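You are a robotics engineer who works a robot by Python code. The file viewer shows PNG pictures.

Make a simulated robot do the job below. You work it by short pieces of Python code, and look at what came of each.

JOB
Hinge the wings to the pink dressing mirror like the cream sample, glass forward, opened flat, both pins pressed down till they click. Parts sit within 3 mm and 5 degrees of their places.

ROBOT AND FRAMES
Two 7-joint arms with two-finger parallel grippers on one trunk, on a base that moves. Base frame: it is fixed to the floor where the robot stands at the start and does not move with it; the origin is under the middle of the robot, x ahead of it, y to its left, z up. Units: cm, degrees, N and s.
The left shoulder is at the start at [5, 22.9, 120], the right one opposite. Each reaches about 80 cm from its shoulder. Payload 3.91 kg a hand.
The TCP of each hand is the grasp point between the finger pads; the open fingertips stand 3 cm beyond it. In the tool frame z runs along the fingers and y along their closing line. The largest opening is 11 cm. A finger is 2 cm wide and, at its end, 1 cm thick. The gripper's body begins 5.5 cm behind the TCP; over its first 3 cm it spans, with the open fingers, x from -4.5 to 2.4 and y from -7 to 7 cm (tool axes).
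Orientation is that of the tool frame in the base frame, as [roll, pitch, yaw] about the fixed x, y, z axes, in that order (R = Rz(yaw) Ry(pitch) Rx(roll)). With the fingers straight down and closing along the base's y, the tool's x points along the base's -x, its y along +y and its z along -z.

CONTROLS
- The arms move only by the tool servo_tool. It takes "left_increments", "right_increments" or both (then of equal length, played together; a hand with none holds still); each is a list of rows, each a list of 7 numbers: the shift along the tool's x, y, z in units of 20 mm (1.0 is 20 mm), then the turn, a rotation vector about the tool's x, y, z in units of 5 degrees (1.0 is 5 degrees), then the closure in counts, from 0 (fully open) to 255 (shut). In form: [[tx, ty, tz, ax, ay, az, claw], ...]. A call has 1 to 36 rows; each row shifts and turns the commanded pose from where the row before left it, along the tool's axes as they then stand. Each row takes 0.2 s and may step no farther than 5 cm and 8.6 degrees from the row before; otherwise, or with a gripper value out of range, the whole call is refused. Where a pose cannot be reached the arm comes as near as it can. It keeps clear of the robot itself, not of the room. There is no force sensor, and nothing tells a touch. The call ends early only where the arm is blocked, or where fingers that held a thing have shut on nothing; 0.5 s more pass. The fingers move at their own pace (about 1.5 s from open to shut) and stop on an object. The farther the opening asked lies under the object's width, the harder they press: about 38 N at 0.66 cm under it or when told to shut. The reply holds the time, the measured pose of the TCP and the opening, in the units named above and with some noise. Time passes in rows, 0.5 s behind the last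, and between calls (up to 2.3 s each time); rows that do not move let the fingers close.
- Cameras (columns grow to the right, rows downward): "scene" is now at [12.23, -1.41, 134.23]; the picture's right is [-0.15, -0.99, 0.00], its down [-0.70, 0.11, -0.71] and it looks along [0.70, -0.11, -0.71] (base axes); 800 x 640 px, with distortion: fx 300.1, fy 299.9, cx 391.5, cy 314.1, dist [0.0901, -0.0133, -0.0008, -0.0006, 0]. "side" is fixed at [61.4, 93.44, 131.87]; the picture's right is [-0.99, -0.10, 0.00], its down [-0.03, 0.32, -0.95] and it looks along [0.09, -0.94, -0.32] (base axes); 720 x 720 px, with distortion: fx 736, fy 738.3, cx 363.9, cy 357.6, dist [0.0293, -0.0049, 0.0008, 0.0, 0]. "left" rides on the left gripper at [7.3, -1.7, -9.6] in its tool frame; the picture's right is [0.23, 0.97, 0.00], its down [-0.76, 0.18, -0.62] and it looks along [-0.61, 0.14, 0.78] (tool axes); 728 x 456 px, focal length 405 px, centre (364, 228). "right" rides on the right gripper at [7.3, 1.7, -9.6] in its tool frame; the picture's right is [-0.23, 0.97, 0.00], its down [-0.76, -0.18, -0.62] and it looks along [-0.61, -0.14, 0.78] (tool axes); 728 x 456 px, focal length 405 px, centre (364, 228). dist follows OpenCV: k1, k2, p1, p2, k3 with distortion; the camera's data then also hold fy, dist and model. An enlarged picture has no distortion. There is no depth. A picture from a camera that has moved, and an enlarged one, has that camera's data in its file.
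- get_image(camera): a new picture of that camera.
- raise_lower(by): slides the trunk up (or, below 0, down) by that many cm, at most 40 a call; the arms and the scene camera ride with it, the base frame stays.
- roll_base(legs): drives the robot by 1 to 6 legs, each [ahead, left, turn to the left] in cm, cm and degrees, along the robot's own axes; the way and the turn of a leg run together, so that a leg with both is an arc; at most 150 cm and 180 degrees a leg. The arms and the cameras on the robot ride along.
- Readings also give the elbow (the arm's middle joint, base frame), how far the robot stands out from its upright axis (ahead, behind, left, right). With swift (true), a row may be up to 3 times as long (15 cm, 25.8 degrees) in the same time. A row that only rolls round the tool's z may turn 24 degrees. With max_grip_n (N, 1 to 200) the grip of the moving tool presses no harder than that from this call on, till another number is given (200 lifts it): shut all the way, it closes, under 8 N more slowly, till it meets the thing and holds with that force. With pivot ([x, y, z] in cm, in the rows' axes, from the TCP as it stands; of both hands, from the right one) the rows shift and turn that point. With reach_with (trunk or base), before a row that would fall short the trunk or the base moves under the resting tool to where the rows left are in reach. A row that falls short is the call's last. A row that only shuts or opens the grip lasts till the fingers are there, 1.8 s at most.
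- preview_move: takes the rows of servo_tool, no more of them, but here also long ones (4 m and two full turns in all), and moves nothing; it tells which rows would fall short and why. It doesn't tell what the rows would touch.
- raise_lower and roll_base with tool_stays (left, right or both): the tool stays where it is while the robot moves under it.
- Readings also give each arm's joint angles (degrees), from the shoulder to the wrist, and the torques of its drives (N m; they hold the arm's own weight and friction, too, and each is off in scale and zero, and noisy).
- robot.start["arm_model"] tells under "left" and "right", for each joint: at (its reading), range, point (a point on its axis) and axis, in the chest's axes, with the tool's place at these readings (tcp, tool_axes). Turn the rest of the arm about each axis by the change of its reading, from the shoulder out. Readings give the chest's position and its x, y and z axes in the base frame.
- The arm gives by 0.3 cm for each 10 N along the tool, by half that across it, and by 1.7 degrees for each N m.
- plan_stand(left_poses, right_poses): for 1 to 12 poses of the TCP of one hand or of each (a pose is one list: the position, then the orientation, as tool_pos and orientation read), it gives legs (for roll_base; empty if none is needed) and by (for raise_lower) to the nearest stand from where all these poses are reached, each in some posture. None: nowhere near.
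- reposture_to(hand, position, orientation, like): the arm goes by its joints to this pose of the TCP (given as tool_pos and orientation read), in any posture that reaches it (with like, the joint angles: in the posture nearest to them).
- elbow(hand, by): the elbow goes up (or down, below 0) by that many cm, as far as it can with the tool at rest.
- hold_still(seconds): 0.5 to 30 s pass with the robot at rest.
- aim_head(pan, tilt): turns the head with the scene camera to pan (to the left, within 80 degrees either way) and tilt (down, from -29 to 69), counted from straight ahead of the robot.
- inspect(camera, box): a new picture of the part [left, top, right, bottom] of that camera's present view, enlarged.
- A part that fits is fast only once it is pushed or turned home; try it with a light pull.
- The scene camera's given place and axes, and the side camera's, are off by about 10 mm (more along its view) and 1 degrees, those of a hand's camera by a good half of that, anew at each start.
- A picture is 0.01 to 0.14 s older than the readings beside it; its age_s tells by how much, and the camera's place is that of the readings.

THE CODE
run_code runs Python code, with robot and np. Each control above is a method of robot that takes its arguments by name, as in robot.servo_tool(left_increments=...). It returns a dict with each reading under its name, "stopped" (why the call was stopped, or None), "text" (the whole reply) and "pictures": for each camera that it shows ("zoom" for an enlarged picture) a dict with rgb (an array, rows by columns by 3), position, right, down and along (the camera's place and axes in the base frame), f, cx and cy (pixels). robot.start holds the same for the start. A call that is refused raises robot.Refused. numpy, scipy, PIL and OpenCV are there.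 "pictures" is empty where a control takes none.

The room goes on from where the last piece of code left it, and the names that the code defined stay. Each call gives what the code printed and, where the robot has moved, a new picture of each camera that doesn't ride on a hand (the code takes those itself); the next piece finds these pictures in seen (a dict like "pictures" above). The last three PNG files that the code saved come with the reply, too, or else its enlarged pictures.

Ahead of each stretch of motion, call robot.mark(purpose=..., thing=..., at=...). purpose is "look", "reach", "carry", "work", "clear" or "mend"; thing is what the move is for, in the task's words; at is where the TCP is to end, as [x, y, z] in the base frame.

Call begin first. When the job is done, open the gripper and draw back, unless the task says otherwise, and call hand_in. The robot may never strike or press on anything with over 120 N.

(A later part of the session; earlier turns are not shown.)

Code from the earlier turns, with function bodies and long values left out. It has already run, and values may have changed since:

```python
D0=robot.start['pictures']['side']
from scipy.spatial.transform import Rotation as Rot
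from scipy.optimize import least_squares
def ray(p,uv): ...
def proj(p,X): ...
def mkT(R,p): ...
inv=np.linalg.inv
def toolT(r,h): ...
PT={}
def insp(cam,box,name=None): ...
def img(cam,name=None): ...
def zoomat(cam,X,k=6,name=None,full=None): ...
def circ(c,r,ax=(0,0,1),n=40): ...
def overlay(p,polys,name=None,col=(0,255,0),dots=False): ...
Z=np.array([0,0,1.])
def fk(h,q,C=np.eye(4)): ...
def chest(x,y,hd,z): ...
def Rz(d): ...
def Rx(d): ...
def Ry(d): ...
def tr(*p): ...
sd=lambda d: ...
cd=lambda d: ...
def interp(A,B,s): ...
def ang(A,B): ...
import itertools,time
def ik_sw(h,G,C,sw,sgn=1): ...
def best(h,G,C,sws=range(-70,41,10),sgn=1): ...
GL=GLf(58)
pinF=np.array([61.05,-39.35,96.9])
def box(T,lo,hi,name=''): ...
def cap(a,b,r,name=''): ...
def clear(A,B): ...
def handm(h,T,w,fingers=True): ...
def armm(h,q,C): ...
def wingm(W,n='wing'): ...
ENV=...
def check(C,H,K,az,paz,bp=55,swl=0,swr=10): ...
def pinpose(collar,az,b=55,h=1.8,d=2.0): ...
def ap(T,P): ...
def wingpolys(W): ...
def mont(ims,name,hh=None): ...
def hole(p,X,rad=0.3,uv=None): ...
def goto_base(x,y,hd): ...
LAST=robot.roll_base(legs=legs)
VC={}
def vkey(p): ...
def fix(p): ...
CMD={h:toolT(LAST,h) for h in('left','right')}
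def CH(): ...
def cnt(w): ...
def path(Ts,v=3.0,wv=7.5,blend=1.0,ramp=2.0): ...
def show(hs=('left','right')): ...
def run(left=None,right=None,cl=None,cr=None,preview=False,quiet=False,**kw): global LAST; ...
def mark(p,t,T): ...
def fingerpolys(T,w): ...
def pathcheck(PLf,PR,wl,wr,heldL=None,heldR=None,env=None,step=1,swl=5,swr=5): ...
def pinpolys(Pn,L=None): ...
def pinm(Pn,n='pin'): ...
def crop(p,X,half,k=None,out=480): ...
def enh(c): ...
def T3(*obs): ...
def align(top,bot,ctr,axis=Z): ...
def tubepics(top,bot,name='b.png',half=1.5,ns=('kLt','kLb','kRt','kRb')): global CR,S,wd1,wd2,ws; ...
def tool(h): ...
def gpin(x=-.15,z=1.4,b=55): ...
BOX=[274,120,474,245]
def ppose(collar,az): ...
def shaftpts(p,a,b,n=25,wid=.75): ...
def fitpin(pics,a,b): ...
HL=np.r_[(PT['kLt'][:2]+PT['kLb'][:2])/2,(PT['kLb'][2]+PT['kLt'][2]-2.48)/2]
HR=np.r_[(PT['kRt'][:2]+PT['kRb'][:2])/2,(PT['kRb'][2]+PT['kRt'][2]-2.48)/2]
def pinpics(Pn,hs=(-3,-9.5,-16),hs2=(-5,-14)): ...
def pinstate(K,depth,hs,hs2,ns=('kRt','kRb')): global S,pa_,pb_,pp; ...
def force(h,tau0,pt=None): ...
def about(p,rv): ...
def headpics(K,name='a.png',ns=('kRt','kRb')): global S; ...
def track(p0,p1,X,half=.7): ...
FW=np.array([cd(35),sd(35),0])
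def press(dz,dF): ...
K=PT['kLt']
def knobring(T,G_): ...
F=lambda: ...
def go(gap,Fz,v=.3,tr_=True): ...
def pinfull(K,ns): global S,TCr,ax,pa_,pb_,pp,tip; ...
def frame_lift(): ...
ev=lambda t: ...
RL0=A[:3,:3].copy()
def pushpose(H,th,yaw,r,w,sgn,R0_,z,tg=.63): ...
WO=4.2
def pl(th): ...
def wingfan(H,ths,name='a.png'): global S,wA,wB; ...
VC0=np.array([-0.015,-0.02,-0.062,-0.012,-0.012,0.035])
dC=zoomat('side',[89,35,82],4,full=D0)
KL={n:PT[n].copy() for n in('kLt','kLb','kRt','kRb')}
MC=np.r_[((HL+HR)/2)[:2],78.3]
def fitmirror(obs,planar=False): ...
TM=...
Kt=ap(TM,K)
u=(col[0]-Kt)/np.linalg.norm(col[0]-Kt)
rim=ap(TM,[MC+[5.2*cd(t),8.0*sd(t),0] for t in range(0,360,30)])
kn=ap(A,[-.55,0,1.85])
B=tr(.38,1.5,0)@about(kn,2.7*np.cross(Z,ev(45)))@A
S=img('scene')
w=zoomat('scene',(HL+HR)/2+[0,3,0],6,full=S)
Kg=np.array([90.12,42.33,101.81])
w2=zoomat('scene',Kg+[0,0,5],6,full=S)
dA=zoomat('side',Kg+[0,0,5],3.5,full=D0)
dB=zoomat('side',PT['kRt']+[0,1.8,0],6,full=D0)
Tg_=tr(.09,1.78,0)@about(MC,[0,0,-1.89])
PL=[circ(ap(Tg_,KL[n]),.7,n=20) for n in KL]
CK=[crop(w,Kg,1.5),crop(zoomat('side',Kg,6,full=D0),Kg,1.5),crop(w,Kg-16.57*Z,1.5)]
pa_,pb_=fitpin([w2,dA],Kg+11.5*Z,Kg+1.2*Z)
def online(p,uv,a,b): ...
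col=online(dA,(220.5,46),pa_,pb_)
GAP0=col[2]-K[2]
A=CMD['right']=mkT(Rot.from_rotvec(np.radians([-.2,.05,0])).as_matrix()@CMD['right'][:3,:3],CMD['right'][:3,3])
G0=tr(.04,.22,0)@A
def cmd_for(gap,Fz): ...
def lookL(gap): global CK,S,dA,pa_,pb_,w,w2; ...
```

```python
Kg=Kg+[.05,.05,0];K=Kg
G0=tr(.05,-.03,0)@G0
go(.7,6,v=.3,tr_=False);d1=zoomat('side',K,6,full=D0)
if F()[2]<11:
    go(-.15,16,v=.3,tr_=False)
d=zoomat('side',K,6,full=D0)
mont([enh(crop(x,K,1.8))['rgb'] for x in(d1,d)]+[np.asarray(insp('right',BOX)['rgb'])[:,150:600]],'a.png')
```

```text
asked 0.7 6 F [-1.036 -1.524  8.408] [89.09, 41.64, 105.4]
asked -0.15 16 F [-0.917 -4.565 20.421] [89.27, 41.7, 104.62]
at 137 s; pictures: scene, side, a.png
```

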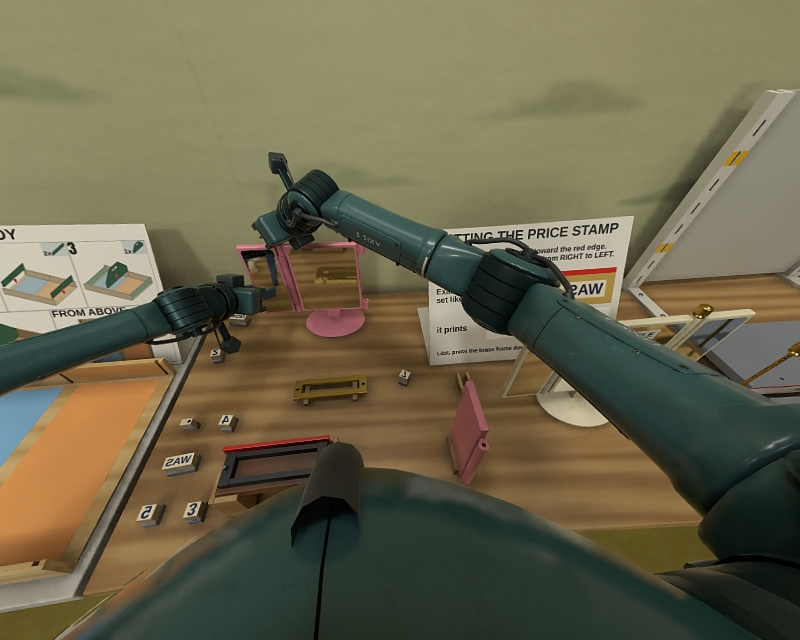

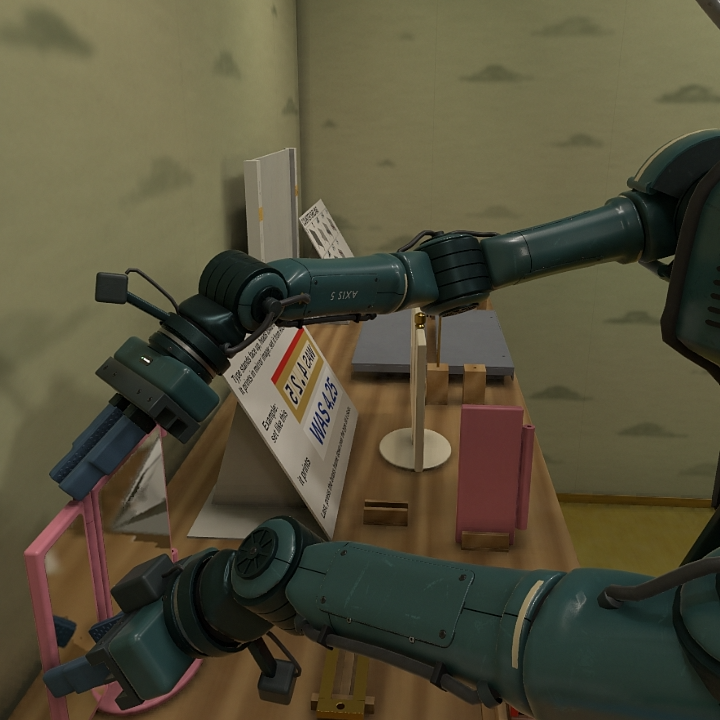

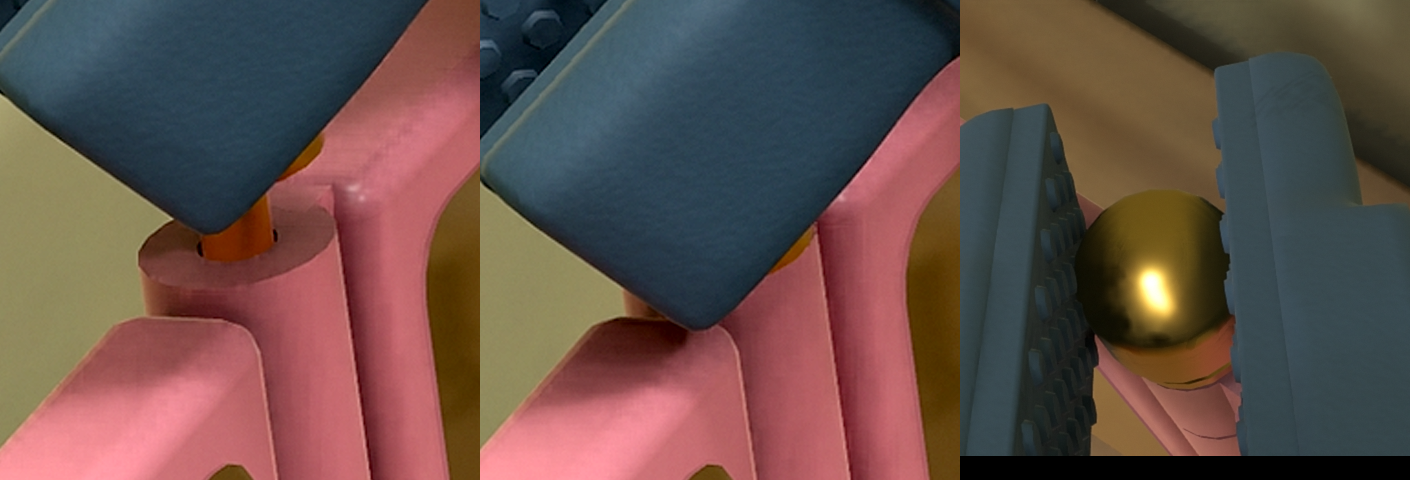

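```python
go(0,6,v=.35,tr_=False)
A=CMD['right'];B=tr(1.0*Z-.1*FW)@A
run(right=[A,A,A]+path([A,B],v=.25),max_grip_n=1.5,quiet=True);print(F(),LAST['right_gripper_width'])
d1=zoomat('side',K,6,full=D0)
C_=tr(0,0,3)@B@tr(0,0,-5)
mark('clear','first pin',C_)
run(right=[B]+path([B,C_],v=2.0),cr=cnt(3.4),max_grip_n=30)
S=img('scene');VC[vkey(S)]=VC0;w=zoomat('scene',(HL+HR)/2+[0,5,0],5,full=S);d=zoomat('side',K,6,full=D0)
mont([enh(crop(x,K+.5*Z,2))['rgb'] for x in(d1,d,w)],'a.png')
HLn=np.r_[K[:2],HL[2]];wingfan(HLn,[89.45,94.45,84.45],'b.png')
```

```text
asked 0 6 F [2.544 0.074 7.919] [89.27, 41.7, 104.62]
[ 1.04  -0.265 -3.959] 1.55
right pos [ 86.32  38.65 110.88] meas-cmd [-0.245 -0.106 -0.013] [0.057 0.347 0.068] w 3.45 
   q [77.7, 3.3, -64.0, 67.6, -128.4, 58.8, 20.3] sw -28 tau [16.1, 0.0, 4.76, 1.71, -0.12, -0.84, 0.03]
t 143.2 stopped None chest [23.98, 22.92, 120.11]
at 143 s; pictures: scene, side, a.png, b.png
```

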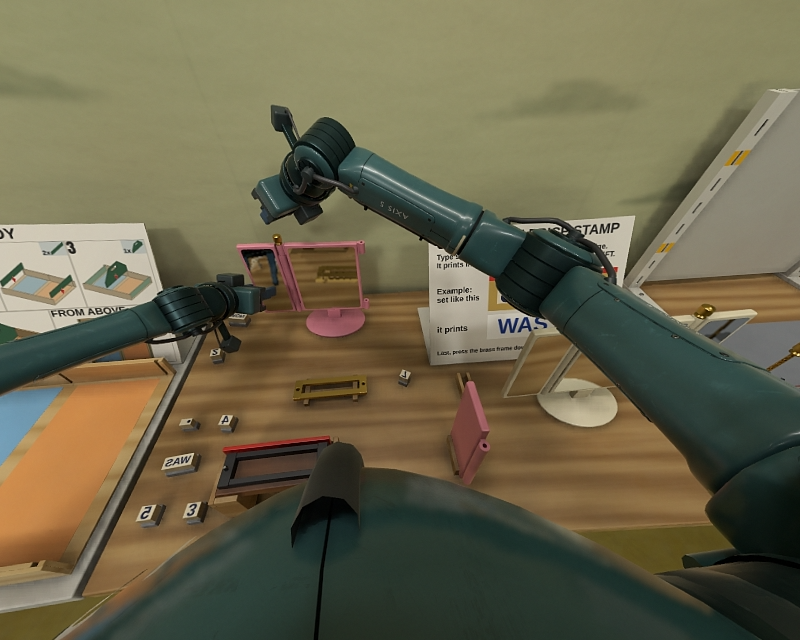

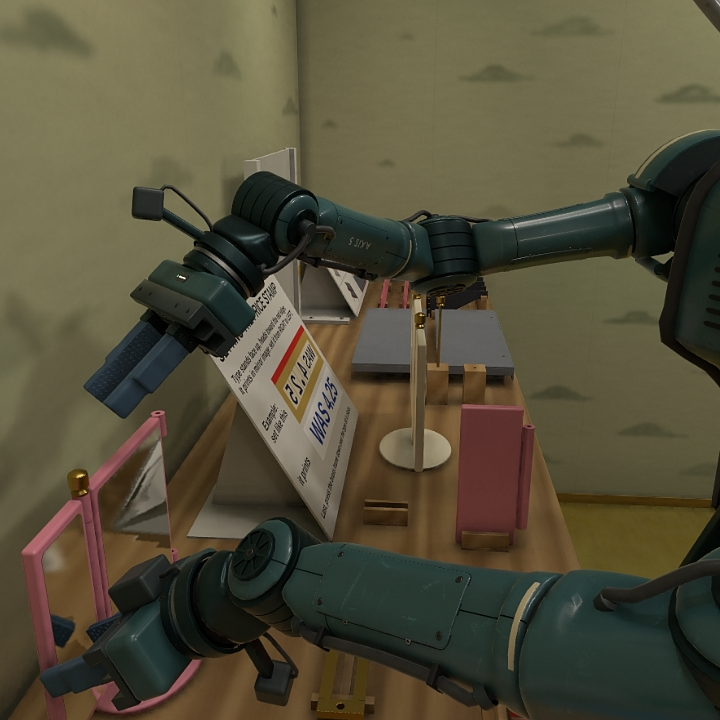

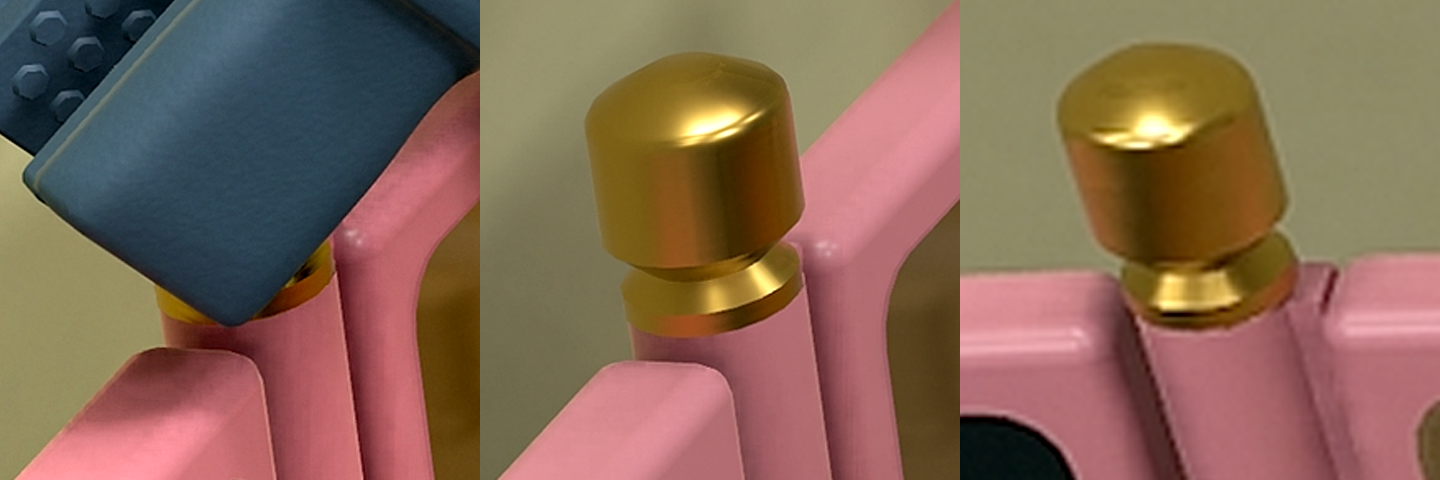

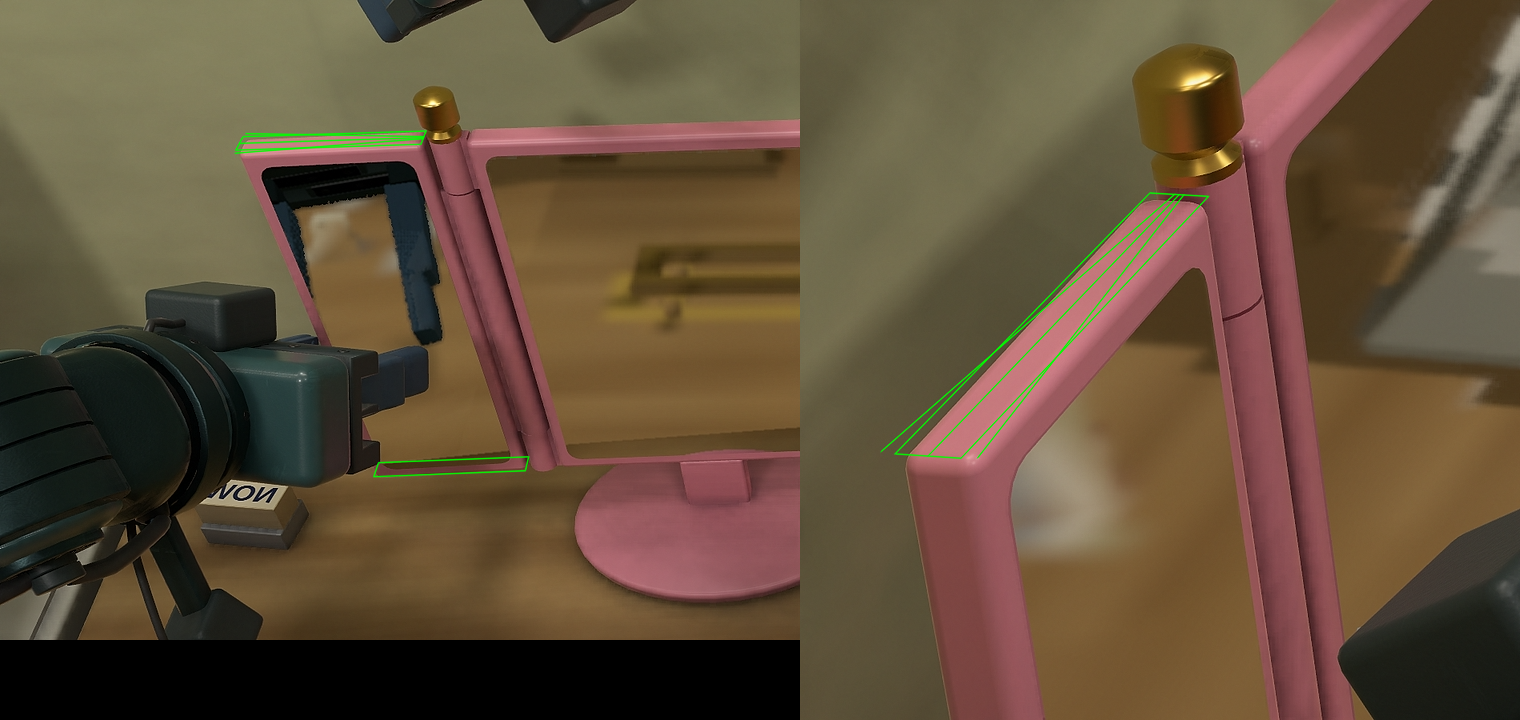

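```python
def mirror_now(T0,extra=()):
    global S,w
    S=img('scene');VC.setdefault(vkey(S),VC0);w=zoomat('scene',ap(T0,(KL['kRt']+KL['kLb'])/2),6,full=S);dB=zoomat('side',ap(T0,KL['kRt']),6,full=D0)
    return fitmirror([('kRt',w,hole(w,ap(T0,KL['kRt']))),('kRb',w,hole(w,ap(T0,KL['kRb']))),('kRt',dB,hole(dB,ap(T0,KL['kRt'])))]+list(extra),planar=True)
ck=crop(d,K-2.48*Z,1.5)
TM=mirror_now(Tg_,[('kLt',d,tuple(proj(fix(d),K)))])
print(ap(TM,KL['kLt']),ap(TM,KL['kRt']))
mont([overlay(enh(crop(p,K-1.5*Z,2)),[circ(ap(TM,KL['kLt']),.7),circ(ap(TM,KL['kLt'])-2.48*Z,.7)],dots=True) for p in(d,w)],'a.png')
KR=ap(TM,KL['kRt']);HRn=ap(TM,HR);WN=mkT(Rz(1.6),PT['wN']-7.0*Z)
res=[]
for y,hd,z,az in itertools.product(range(10,25,2),range(-10,8,5),(112,116,120),(175,182,190)):
    C=chest(24,y,hd,z);U=mkT(Rz(az),HRn);paz=55
    r=[best('left',U@GL,C,range(-10,31,10)),best('right',pinpose(KR,paz),C,(-30,)),best('right',pinpose(KR+19*Z,paz),C,(-30,)),best('right',pinpose(pinF,-20),C,(-30,0,10)),best('left',WN@GL,C,range(-10,41,10))]
    res.append((min(x[0] for i,x in enumerate(r) if i!=3),y,hd,z,az,[(int(x[0]),x[1]) for x in r],r[0][2].round(),None if r[4][2] is None else r[4][2].round()))
res.sort(key=lambda r:-r[0])
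for r in res[:12]+[r for r in res if r[3]==120][:8]: print(int(r[0]),*r[1:])
```

```text
mirror [ 0.152  1.816 -0.     0.    -0.    -1.763] res [-0.3 -0.3  0.1  0.2  0.  -0.2  0.  -0.1 -0.   0.  -0. ]
[ 90.168  42.383 101.813] [ 90.07   25.627 101.822]
16 20 -5 116 190 [(17, 30), (27, -30), (17, -30), (27, -30), (16, 10)] [  98.   15. -126.   97. -146.   75.  -58.] [  77.   -6. -108.   51.  -38.   98.   59.]
15 16 0 116 190 [(15, 30), (29, -30), (22, -30), (18, -30), (15, 10)] [  98.   15. -126.   97. -149.   71.  -61.] [  77.   -6. -109.   53.  -40.  100.   57.]
14 22 -10 120 190 [(14, 30), (22, -30), (15, -30), (34, -30), (17, 10)] [  94.   16. -128.   96. -149.   77.  -53.] [  73.   -5. -110.   47.  -39.   95.   57.]
14 12 5 112 190 [(17, 30), (31, -30), (16, -30), (8, -30), (14, 30)] [ 103.   17. -124.   99. -146.   67.  -67.] [  91.   -9. -123.   59.  -24.   98.   50.]
14 18 -5 116 190 [(15, 30), (24, -30), (14, -30), (23, -30), (19, 20)] [  99.   18. -127.  100. -148.   75.  -58.] [  82.   -4. -117.   57.  -30.   94.   56.]
13 24 -10 120 190 [(16, 30), (24, -30), (18, -30), (37, -30), (13, 0)] [  93.   12. -128.   93. -147.   78.  -54.] [  69.   -9. -101.   40.  -47.   99.   59.]
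13 20 -5 120 190 [(13, 30), (27, -30), (23, -30), (29, -30), (14, 0)] [  93.   13. -128.   94. -150.   74.  -56.] [  69.   -8. -102.   44.  -49.  101.   57.]
13 18 0 112 182 [(15, 30), (32, -30), (17, -30), (21, -30), (13, 10)] [ 104.   19. -125.  102. -148.   65.  -67.] [  81.   -8. -107.   53.  -37.  101.   61.]
13 18 0 112 190 [(21, 30), (32, -30), (17, -30), (21, -30), (13, 10)] [ 103.   13. -123.   98. -143.   73.  -64.] [  81.   -8. -107.   53.  -37.  101.   61.]
13 14 0 116 190 [(13, 30), (26, -30), (18, -30), (14, -30), (18, 20)] [  99.   18. -127.   99. -150.   70.  -61.] [  82.   -4. -117.   58.  -33.   96.   54.]
13 16 0 112 182 [(14, 30), (29, -30), (13, -30), (17, -30), (17, 20)] [ 104.   22. -126.  104. -150.   64.  -67.] [  86.   -6. -115.   58.  -29.   98.   57.]
13 16 0 112 190 [(19, 30), (29, -30), (13, -30), (17, -30), (17, 20)] [ 103.   16. -124.  100. -144.   72.  -64.] [  86.   -6. -115.   58.  -29.   98.   57.]
14 22 -10 120 190 [(14, 30), (22, -30), (15, -30), (34, -30), (17, 10)] [  94.   16. -128.   96. -149.   77.  -53.] [  73.   -5. -110.   47.  -39.   95.   57.]
13 24 -10 120 190 [(16, 30), (24, -30), (18, -30), (37, -30), (13, 0)] [  93.   12. -128.   93. -147.   78.  -54.] [  69.   -9. -101.   40.  -47.   99.   59.]
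13 20 -5 120 190 [(13, 30), (27, -30), (23, -30), (29, -30), (14, 0)] [  93.   13. -128.   94. -150.   74.  -56.] [  69.   -8. -102.   44.  -49.  101.   57.]
12 20 -10 120 190 [(12, 30), (18, -30), (12, -30), (31, -30), (21, 10)] [  94.   19. -129.   98. -151.   77.  -53.] [  74.   -1. -109.   53.  -40.   93.   58.]
11 18 -5 120 190 [(11, 30), (24, -30), (20, -30), (25, -30), (18, 10)] [  94.   16. -128.   96. -152.   74.  -55.] [  73.   -5. -110.   50.  -41.   96.   55.]
11 16 0 120 190 [(11, 30), (29, -30), (25, -30), (20, -30), (13, 10)] [  93.   13. -128.   93. -153.   70.  -58.] [  73.   -9. -111.   45.  -42.  100.   53.]
10 18 0 120 190 [(12, 30), (33, -30), (28, -30), (23, -30), (10, 0)] [  93.   10. -127.   91. -151.   71.  -58.] [  69.  -13. -103.   39.  -50.  104.   54.]
10 16 -5 120 190 [(10, 30), (21, -30), (16, -30), (21, -30), (20, 20)] [  94.   20. -129.   98. -154.   73.  -56.] [  78.   -3. -118.   55.  -33.   93.   52.]
at 143 s; pictures: a.png
```

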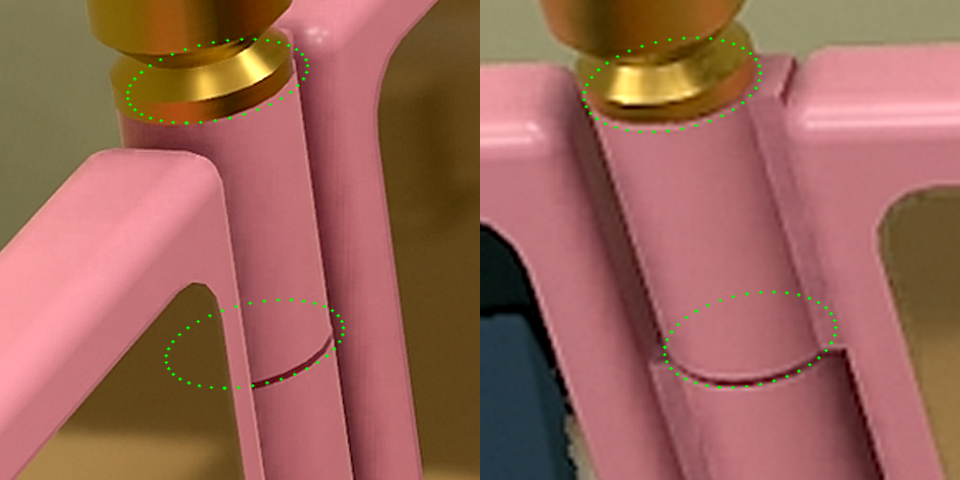

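```python
c1,c2=crop(d,K-1.5*Z,2),crop(w,K-1.5*Z,2);X0=ap(TM,KL['kLt'])
TM=mirror_now(TM,[('kLt',c1,tuple(proj(fix(c1),X0)+[-12,-2])),('kLt',c2,tuple(proj(fix(c2),X0)+[-1,-5]))])
K=ap(TM,KL['kLt']);KR=ap(TM,KL['kRt']);HLn=ap(TM,HL);HRn=ap(TM,HR);FLAT=np.degrees(np.arctan2(*(K-KR)[[1,0]]));print(K,KR,FLAT)
B=pushpose(HLn,FLAT+.3,10,4.0,WO,1,RL0,92.42,tg=.70);print(B[:3,3]-CMD['left'][:3,3])
mark('work','left wing (open flat)',B)
run(left=path([CMD['left'],B],v=.15),quiet=True)
wingfan(HLn,[FLAT,FLAT+5,FLAT-5],'a.png')
MIR=mkT(Rz(FLAT-90),(HLn+HRn)/2);MIRM=[box(MIR,[-.55,-7.5,-9.5],[.55,16.8,9.5],'mirror'),cap(K,K+1.5*Z,.85,'pin1'),box(MIR,[-5.2,-8.2,-14],[5.2,8.2,-12.8],'mbase')]
def pinpose(collar,az,b=55): return mkT(Rz(az),collar)@gpin(-.4,1.7,b)
for C2 in(chest(24,18,-5,120),chest(24,15,0,120)):
    for az,paz,sw in((185,55,10),(185,55,30),(188,65,20)):
        print(C2[:3,3],az,paz,sw);check(C2,HRn,KR,az,paz,swl=sw,swr=-28)
```

```text
mirror [ 0.195  1.833  0.     0.    -0.    -2.087] res [-0.7 -0.2 -0.3  0.4 -0.1  0.2  0.7  2.4  1.1 -1.   0.2  0.  -0. ]
[ 90.258  42.399 101.813] [ 90.065  25.645 101.822] 89.33854258544656
[0.616 0.02  0.   ]
[ 24.  18. 120.] 185 55 10
L [  80.   27. -110.   99. -165.   75.  -72.] (4.5, 'left tip', 'mirror')
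19 [ 93.  -4. -59.  45. -96.  61. -16.] (20.5, 'right rail', 'left fore') (7.3, 'right rail', 'wall') 
   head (6.4, 'left fore') (4.8, 'left xbox') (-2.1, 'left wrist') side (9.4, 'left xbox') (5.5, 'left tip')
4 [  77.    1.  -65.   54. -102.   48.  -17.] (8.2, 'right rail', 'left xbox') (5.3, 'right upper', 'samplepin') 
   head (1.8, 'right rail') (3.5, 'right rail') (-2.1, 'left wrist') side (3.9, 'right tip') (5.5, 'left tip')
0 [  74.    1.  -66.   53. -102.   45.  -19.] (4.8, 'right rail', 'left xbox') (3.4, 'right body', 'sign') 
   head (-0.1, 'right finger') (0.8, 'right rail') (-2.1, 'left wrist') side (0.4, 'right tip') (5.5, 'left tip')
[ 24.  18. 120.] 185 55 30
L [  94.   20. -129.   99. -157.   70.  -57.] (4.5, 'left tip', 'mirror')
19 [ 93.  -4. -59.  45. -96.  61. -16.] (18.7, 'right rail', 'left fore') (7.3, 'right rail', 'wall') 
   head (5.5, 'left fore') (4.3, 'left fore') (-2.1, 'left wrist') side (9.4, 'left xbox') (5.5, 'left tip')
4 [  77.    1.  -65.   54. -102.   48.  -17.] (8.2, 'right rail', 'left xbox') (5.3, 'right upper', 'samplepin') 
   head (1.8, 'right rail') (3.5, 'right rail') (-2.1, 'left wrist') side (3.9, 'right tip') (5.5, 'left tip')
0 [  74.    1.  -66.   53. -102.   45.  -19.] (4.8, 'right rail', 'left xbox') (3.4, 'right body', 'sign') 
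   head (-0.1, 'right finger') (0.8, 'right rail') (-2.1, 'left wrist') side (0.4, 'right tip') (5.5, 'left tip')
[ 24.  18. 120.] 188 65 20
L [  87.   22. -120.   97. -158.   75.  -63.] (4.5, 'left tip', 'mirror')
19 [ 97.  -7. -59.  30. -83.  65. -36.] (20.1, 'right rail', 'left fore') (6.1, 'right rail', 'wall') 
   head (5.5, 'left fore') (4.2, 'left fore') (-2.4, 'left wrist') side (9.5, 'left xbox') (5.7, 'left tip')
4 [ 80.  -2. -64.  43. -86.  53. -38.] (8.4, 'right rail', 'left xbox') (5.5, 'right xbox', 'sign') 
   head (3.1, 'right finger') (4.2, 'left fore') (-2.4, 'left wrist') side (4.0, 'right tip') (5.7, 'left tip')
0 [ 76.  -2. -66.  42. -85.  50. -41.] (5.0, 'right rail', 'left xbox') (3.3, 'right xbox', 'sign') 
   head (0.0, 'right finger') (1.7, 'right finger') (-2.4, 'left wrist') side (0.5, 'right tip') (5.7, 'left tip')
[ 24.  15. 120.] 185 55 10
L [  80.   26. -110.   97. -165.   70.  -75.] (4.5, 'left tip', 'mirror')
19 [  92.    0.  -59.   50. -101.   61.  -10.] (20.8, 'right rail', 'left fore') (7.3, 'right rail', 'wall') 
   head (6.6, 'left fore') (4.8, 'left xbox') (-1.8, 'left wrist') side (9.4, 'left xbox') (5.5, 'left tip')
4 [  76.    5.  -64.   59. -107.   48.   -9.] (8.2, 'right rail', 'left xbox') (3.7, 'right upper', 'samplepin') 
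   head (1.7, 'right rail') (3.4, 'right rail') (-1.8, 'left wrist') side (3.9, 'right tip') (5.5, 'left tip')
0 [  73.    5.  -66.   58. -108.   45.  -11.] (4.8, 'right rail', 'left xbox') (2.3, 'right upper', 'samplepin') 
   head (-0.1, 'right finger') (0.5, 'right rail') (-1.8, 'left wrist') side (0.4, 'right tip') (5.5, 'left tip')
[ 24.  15. 120.] 185 55 30
L [  94.   19. -129.   97. -158.   66.  -59.] (4.5, 'left tip', 'mirror')
19 [  92.    0.  -59.   50. -101.   61.  -10.] (19.2, 'right rail', 'left fore') (7.3, 'right rail', 'wall') 
   head (6.0, 'left fore') (4.8, 'left fore') (-1.8, 'left wrist') side (9.4, 'left xbox') (5.5, 'left tip')
4 [  76.    5.  -64.   59. -107.   48.   -9.] (8.2, 'right rail', 'left xbox') (3.7, 'right upper', 'samplepin') 
   head (1.7, 'right rail') (3.4, 'right rail') (-1.8, 'left wrist') side (3.9, 'right tip') (5.5, 'left tip')
0 [  73.    5.  -66.   58. -108.   45.  -11.] (4.8, 'right rail', 'left xbox') (2.3, 'right upper', 'samplepin') 
   head (-0.1, 'right finger') (0.5, 'right rail') (-1.8, 'left wrist') side (0.4, 'right tip') (5.5, 'left tip')
[ 24.  15. 120.] 188 65 20
L [  87.   20. -119.   95. -160.   71.  -66.] (4.5, 'left tip', 'mirror')
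19 [ 95.  -2. -59.  39. -87.  63. -28.] (20.4, 'right rail', 'left fore') (6.1, 'right rail', 'wall') 
   head (5.9, 'left fore') (4.6, 'left fore') (-2.3, 'left wrist') side (9.5, 'left xbox') (5.7, 'left tip')
4 [ 78.   3. -64.  50. -91.  51. -30.] (8.4, 'right rail', 'left xbox') (4.6, 'right upper', 'samplepin') 
   head (2.8, 'right rail') (4.1, 'right rail') (-2.3, 'left wrist') side (4.0, 'right tip') (5.7, 'left tip')
0 [ 75.   3. -65.  49. -90.  48. -33.] (5.0, 'right rail', 'left xbox') (3.1, 'right upper', 'samplepin') 
   head (-0.0, 'right finger') (1.7, 'right finger') (-2.3, 'left wrist') side (0.5, 'right tip') (5.7, 'left tip')
at 145 s; pictures: scene, side, a.png
```

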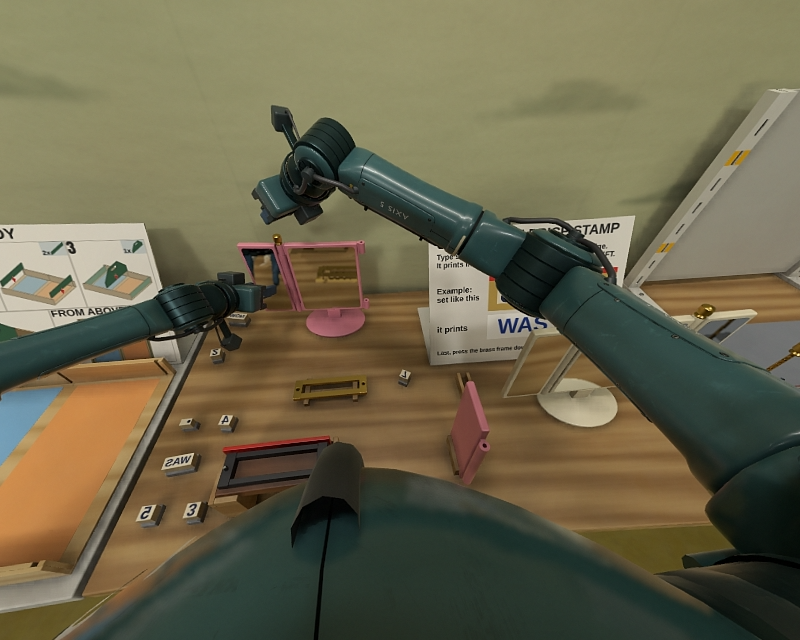

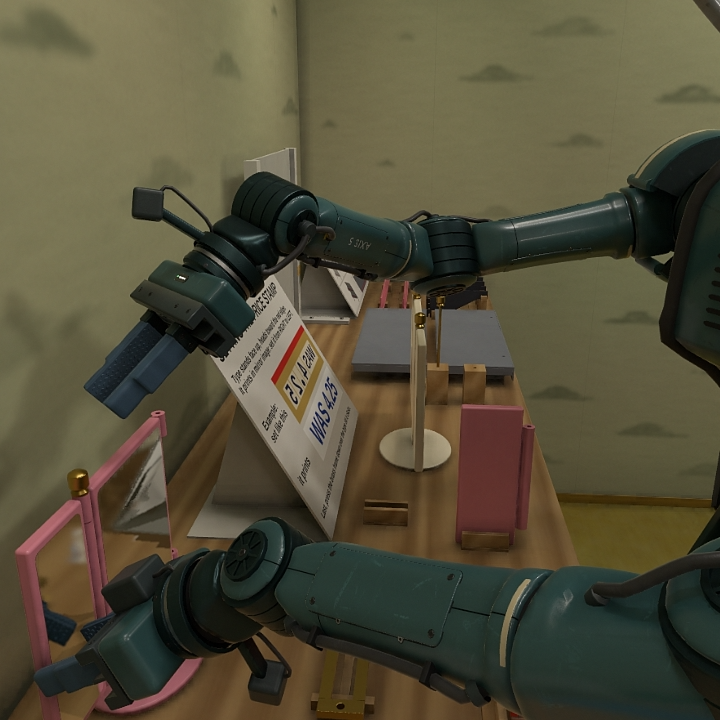

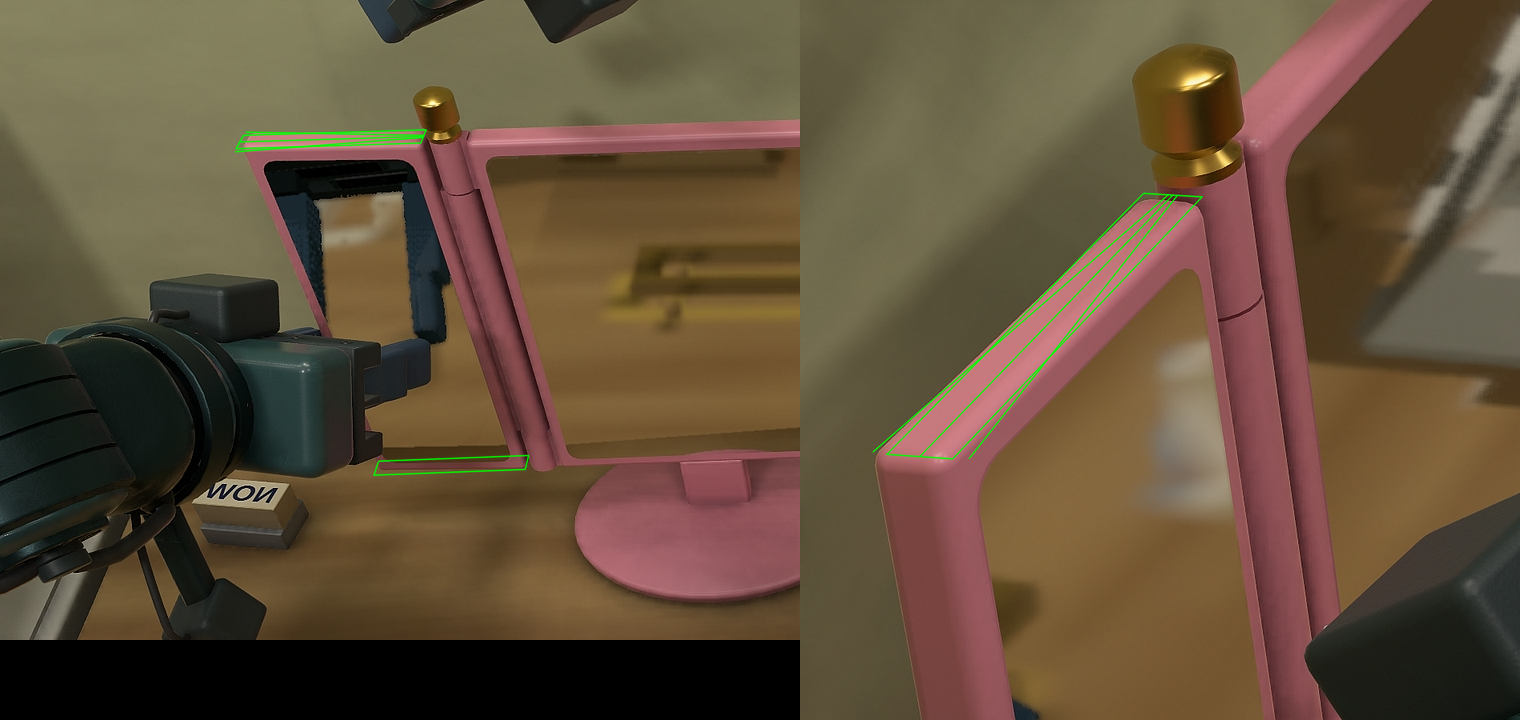

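```python
def upd():
    for h in('left','right'):
        Tc=tool(h);M=toolT(LAST,h);CMD[h]=mkT(interp(Tc,M,.4)[:3,:3],(Tc[:3,3]*2+M[:3,3])/3)
upd();C1=CH();C2=chest(24,18,-5,120.1);Bm=C2@inv(C1)
ENV2=ENV+MIRM+[box(np.eye(4),[64,3,78],[71,6.5,80.8],'foot')]
AL=CMD['left'];AR=CMD['right']
L1_=tr(-3.5,.8,.3)@AL
L2_=mkT(AL[:3,:3]@Ry(22)@Rz(-25),[73,46,100]);print(L2_[:3,2],ik_sw('left',L2_,C1,5).round())
R2_=pinpose([68,2,114],25)
PLa=path([AL,L1_,L2_],v=2.5,blend=1.5);PRa=path([AR,pinpose([79,26,113],38),R2_],v=3.8,blend=2)
pathcheck(PLa[3:],PRa[3:],4.2,3.4,env=ENV2+wingm(WN),swr=-25)
print(min(clear(handm('left',M@L2_,4.2)+handm('right',M@R2_,3.4),ENV2+wingm(WN)) for M in[interp(C1,C2,s)@inv(C1) for s in(.3,.6,1)]))
GLw=WN@GL;preW=tr(1,0,13.5)@GLw
qa=ik_sw('left',Bm@L2_,C2,5);qb=ik_sw('left',preW,C2,15);print(qa.round(),qb.round(),ik_sw('left',GLw,C2,15).round())
Tj=[fk('left',qa+(qb-qa)*s,C2)[0] for s in np.linspace(0,1,11)]
for T,s in zip(Tj,np.linspace(0,1,11)): print(T[:3,3].round(1),T[:3,2].round(2),clear(handm('left',T,4)+armm('left',qa+(qb-qa)*s,C2),ENV2+wingm(WN)))
for s in(0,.5,1):
    T=interp(preW,GLw,s);M=handm('left',T,4,False)+armm('left',ik_sw('left',T,C2,15),C2);print([clear(M,[e]) for e in ENV2[2:4]+wingm(WN)[:1]+ENV2[-1:]])
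print(sum(ang(a_,b_) for a_,b_ in zip(Tj[:-1],Tj[1:])))
```

```text
[ 0.573 -0.129 -0.809] [  90.   55.  -99.  116. -123.   58. -101.]
6 11 [(14.7, 'left body', 'right tip', 0), (5.9, 'left tip', 'mirror', 0), (3.6, 'right upper', 'samplepin', 1)]
(9.9, 'right tip', 'samplepin')
[  90.   55.  -99.  116. -123.   58. -101.] [  90.    0. -108.   63.  -29.   99.   65.] [  75.   -6. -114.   49.  -37.   95.   54.]
[ 76.3  32.2 100. ] [ 0.54 -0.23 -0.81] (10.8, 'left tip', 'mirror')
[75.7 30.9 97.8] [ 0.41 -0.19 -0.89] (10.8, 'left tip', 'mirror')
[74.6 29.3 96. ] [ 0.26 -0.15 -0.96] (10.6, 'left rail', 'mirror')
[73.  27.5 94.8] [ 0.1  -0.12 -0.99] (10.4, 'left rail', 'mirror')
[71.2 25.4 94.2] [-0.07 -0.09 -0.99] (11.0, 'left tip', 'brass')
[69.2 23.1 94.1] [-0.23 -0.07 -0.97] (9.7, 'left tip', 'stamp')
[67.1 20.7 94.7] [-0.38 -0.05 -0.92] (7.5, 'left cam', 'sign')
[65.  18.  95.7] [-0.52 -0.04 -0.85] (6.2, 'left tip', 'wing')
[62.9 15.3 97.2] [-0.65 -0.04 -0.76] (2.8, 'left tip', 'wing')
[60.8 12.4 99.1] [-0.76 -0.03 -0.65] (0.4, 'left tip', 'wing')
[ 58.9   9.6 101.4] [-0.85 -0.02 -0.53] (2.2, 'left tip', 'wing')
[(9.9, 'left cam', 'sign'), (4.0, 'left rail', 'sample'), (8.1, 'left rail', 'wing'), (17.1, 'left cam', 'foot')]
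[(7.0, 'left cam', 'sign'), (3.9, 'left rail', 'sample'), (4.1, 'left rail', 'wing'), (10.6, 'left cam', 'foot')]
[(4.1, 'left cam', 'sign'), (4.0, 'left rail', 'sample'), (1.7, 'left xbox', 'wing'), (4.7, 'left cam', 'foot')]
204.50182952487071
at 145 s; pictures: none, as the robot has not moved
```

```python
L2_=tr(-1,0,3)@L2_
PLa=path([AL,L1_,L2_],v=2.5,blend=1.5)
r=run(left=PLa,right=PRa,preview=True)
if 'every row' in r['text']:
    mark('clear','left wing',L2_)
    run(left=PLa,right=PRa)
    mark('reach','second wing',GLw)
    legs=goto_base(24,18,-5.3);print(legs);LAST=robot.roll_base(legs=legs);upd();show();print(LAST['robot x, y, heading'],LAST['chest axes'])
```

```text
14 rows: every row is in reach
left pos [ 71.85  45.81 102.88] meas-cmd [-0.15 -0.19 -0.12] [ 0.263 -0.161 -0.52 ] w 4.17 
   q [81.8, 56.4, -83.8, 119.5, -121.1, 66.7, -105.0] sw -4 tau [11.72, -0.13, 5.94, 0.54, -0.58, -0.24, 0.05]
right pos [ 66.97   1.63 116.56] meas-cmd [ 0.024  0.122 -0.043] [ 0.033 -0.205  0.218] w 3.45 
   q [57.8, 85.5, -37.4, 141.7, -109.6, 60.4, 41.8] sw -10 tau [5.79, 4.51, 4.45, -2.29, -0.3, -0.58, -0.03]
t 147.8 stopped None chest [23.91, 22.93, 120.04]
[[0.11581206799116678, -4.929461184034986, -10.0]]
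left pos [ 75.13  32.27 102.88] meas-cmd [-0.126  0.149 -0.002] [ 0.041  0.022 -0.023] w 4.17 
   q [81.8, 56.3, -83.8, 119.5, -121.3, 67.0, -104.5] sw -4 tau [11.33, 0.61, 6.4, 0.61, -0.54, -0.42, 0.03]
right pos [ 62.66 -10.44 116.4 ] meas-cmd [-0.115 -0.101 -0.079] [-0.012  0.082  0.005] w 3.45 
   q [57.8, 85.4, -37.4, 141.6, -109.6, 60.6, 41.8] sw -10 tau [6.05, 4.96, 4.43, -2.05, -0.34, -0.76, 0.05]
t 149.2 stopped None chest [24.03, 18.18, 120.06]
[24.08, 18.01, -4.9] [[0.9963, -0.0863, 0.0001], [0.0863, 0.9963, 0.0004], [-0.0002, -0.0004, 1.0]]
at 149 s; pictures: scene, side
```

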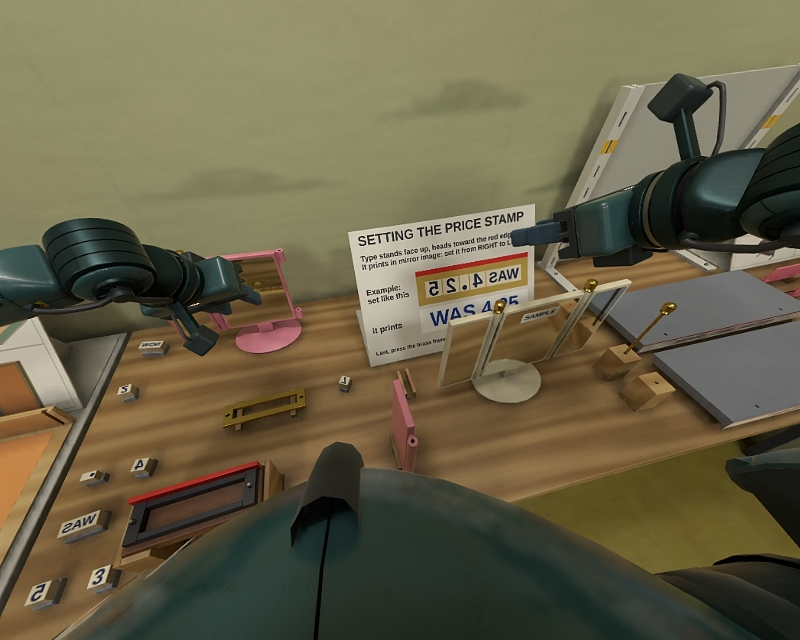

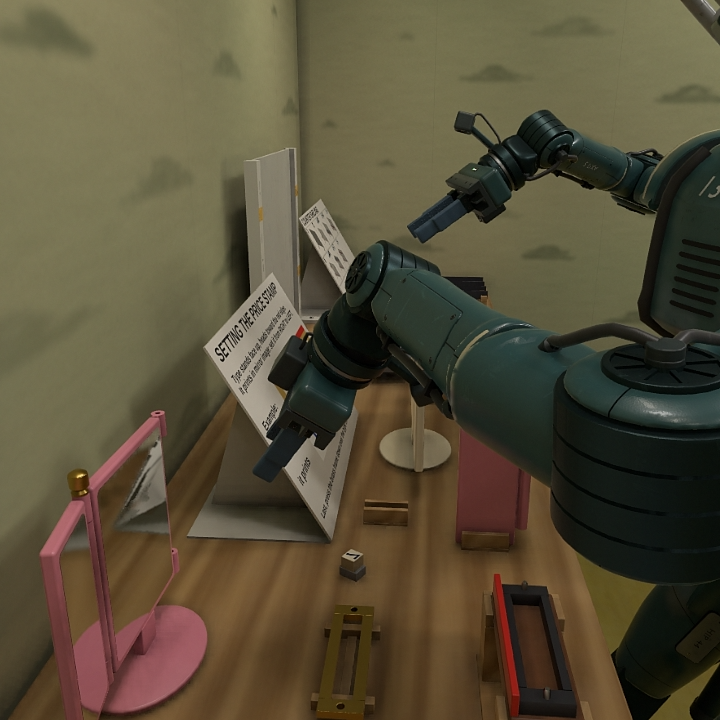

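```python
S=img('scene');VC[vkey(S)]=np.zeros(6)
def regworld(S,ns=('wN','bA','bB')):
    ob=[(p,PT[n],np.array(hole(p,PT[n]))) for n in ns for p in[zoomat('scene',PT[n],6,full=S)]];k=vkey(S)
    def res(x):
        VC[k]=x;return np.r_[np.concatenate([(proj(fix(p),X)-u)/0.4 for p,X,u in ob]),x/np.array([.08,.08,.08,.05,.05,.05])]
    s=least_squares(res,np.zeros(6));VC[k]=s.x;print('reg',s.x,(s.fun[:-6]*.4).round(1))
regworld(S,('wN','bA','bB','pN'))
dB=zoomat('side',KR,6,full=D0);w=zoomat('scene',HRn,6,full=S)
print('kRt side',np.array(hole(dB,KR))-proj(fix(dB),KR),'scene',[np.array(hole(w,ap(TM,KL[n])))-proj(fix(w),ap(TM,KL[n])) for n in('kRt','kRb')])
wingfan(HLn,[FLAT+12,FLAT+5,FLAT],'a.png')
C2=CH();GLw=WN@GL;preW=tr(1,0,14)@GLw
qa=np.array(LAST['left_joint angles']);qb=ik_sw('left',preW,C2,12)
E0=CMD['left']@inv(fk('left',qa,C2)[0])
Tj=[tr(0,0,7*np.sin(np.pi*s)**.8)@interp(E0,np.eye(4),s)@fk('left',qa+(qb-qa)*s,C2)[0] for s in np.linspace(0,.999999,11)];Tj[0]=CMD['left'];Tj[-1]=preW
PLf=path(Tj,v=3,wv=7.8,blend=2)
GP=gpin(-.35,1.6);PF=tr(61.2,-39.34,97.02);GPF=PF@mkT(Rz(-18),[0,0,0])@GP;preF=GPF@tr(0,0,-3.5)
PR=path([CMD['right'],pinpose([61,-30,111],-8),preF],v=2.5,wv=5,blend=3)
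pathcheck(PLf,PR,4.2,3.4,env=ENV2+wingm(WN)+pinm(PF),swr=-10,swl=8)
r=run(left=PLf,right=PR,preview=True)
r=run(left=Tj[1:]+[GLw],preview=True)
```

```text
reg [-0.033  0.007 -0.021  0.037  0.015  0.044] [ 0.   0.1 -0.5 -0.6  0.4  0.3  0.   0.1]
kRt side [-0.155 -0.231] scene [array([ 0.72 , -0.525]), array([ 0.581, -1.471])]
29 16 [(29.8, 'left tip', 'right upper', 28), (2.6, 'left tip', 'wing', 26), (1.8, 'right tip', 'pin knob', 14)]
29 rows: every row is in reach
11 rows: every row is in reach
at 149 s; pictures: scene, side, a.png
```

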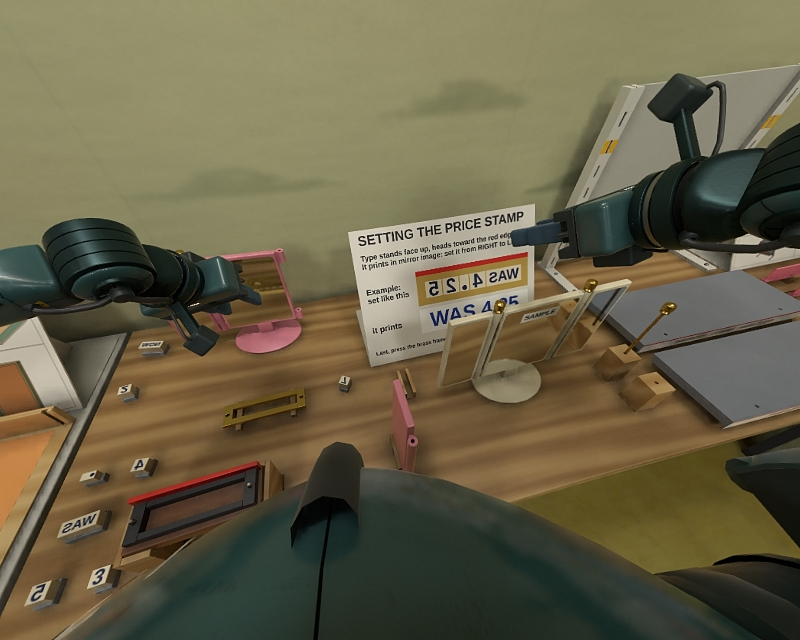

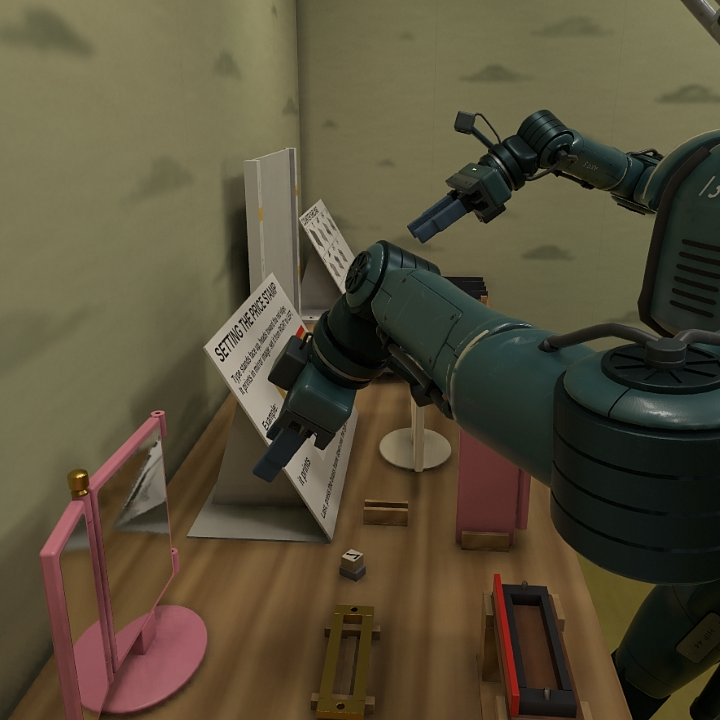

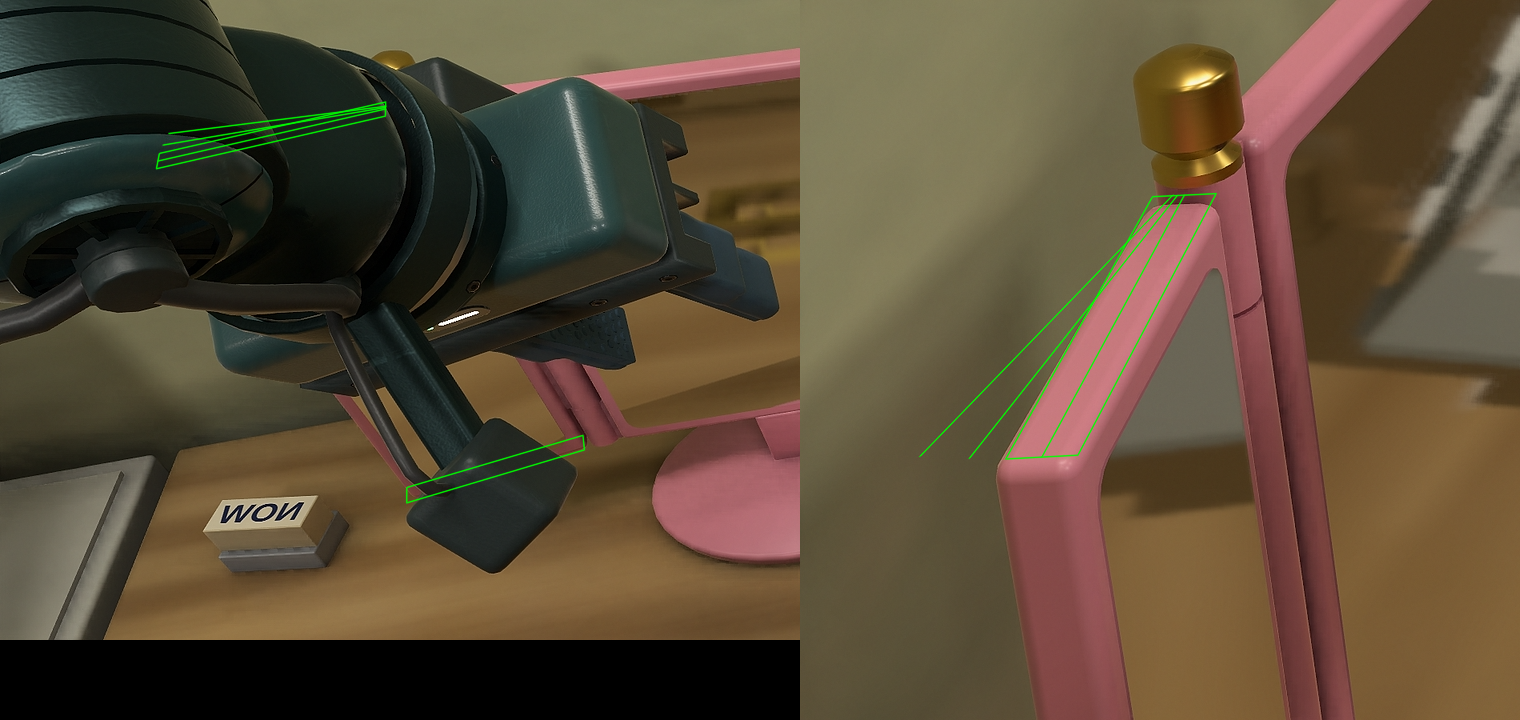

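```python
mark('reach','second wing (right hand on to the second pin)',GLw)
run(left=PLf,right=PR);upd()
S=img('scene');L1=img('left');R1=img('right')
PL=wingpolys(WN)+fingerpolys(CMD['left'],4.17)
mont([overlay(L1,PL),overlay(zoomat('scene',preW[:3,3]-5*Z,3,full=S),PL)],'a.png')
zr=zoomat('right',PF[:3,3]-2*Z,2.5,full=R1)
mont([overlay(zr,pinpolys(PF)+[circ(PT['pF'],.32)])],'b.png')
```

```text
left pos [ 58.82   9.67 101.86] meas-cmd [-0.064  0.056 -0.019] [ 0.153  0.205 -0.055] w 4.17 
   q [80.4, 1.6, -90.6, 63.1, -43.1, 105.5, 73.9] sw -4 tau [14.71, -0.92, 5.11, 0.76, 0.67, 0.25, 0.01]
right pos [ 57.3  -38.2  101.69] meas-cmd [-0.118 -0.089  0.158] [ 0.078 -0.131  0.164] w 3.45 
   q [65.5, 113.6, -88.8, 121.8, -146.1, 22.2, 63.9] sw 20 tau [1.77, 5.1, 5.24, -1.06, -0.19, -0.43, -0.04]
t 155.6 stopped None chest [24.04, 18.19, 120.05]
at 156 s; pictures: scene, side, a.png, b.png
```

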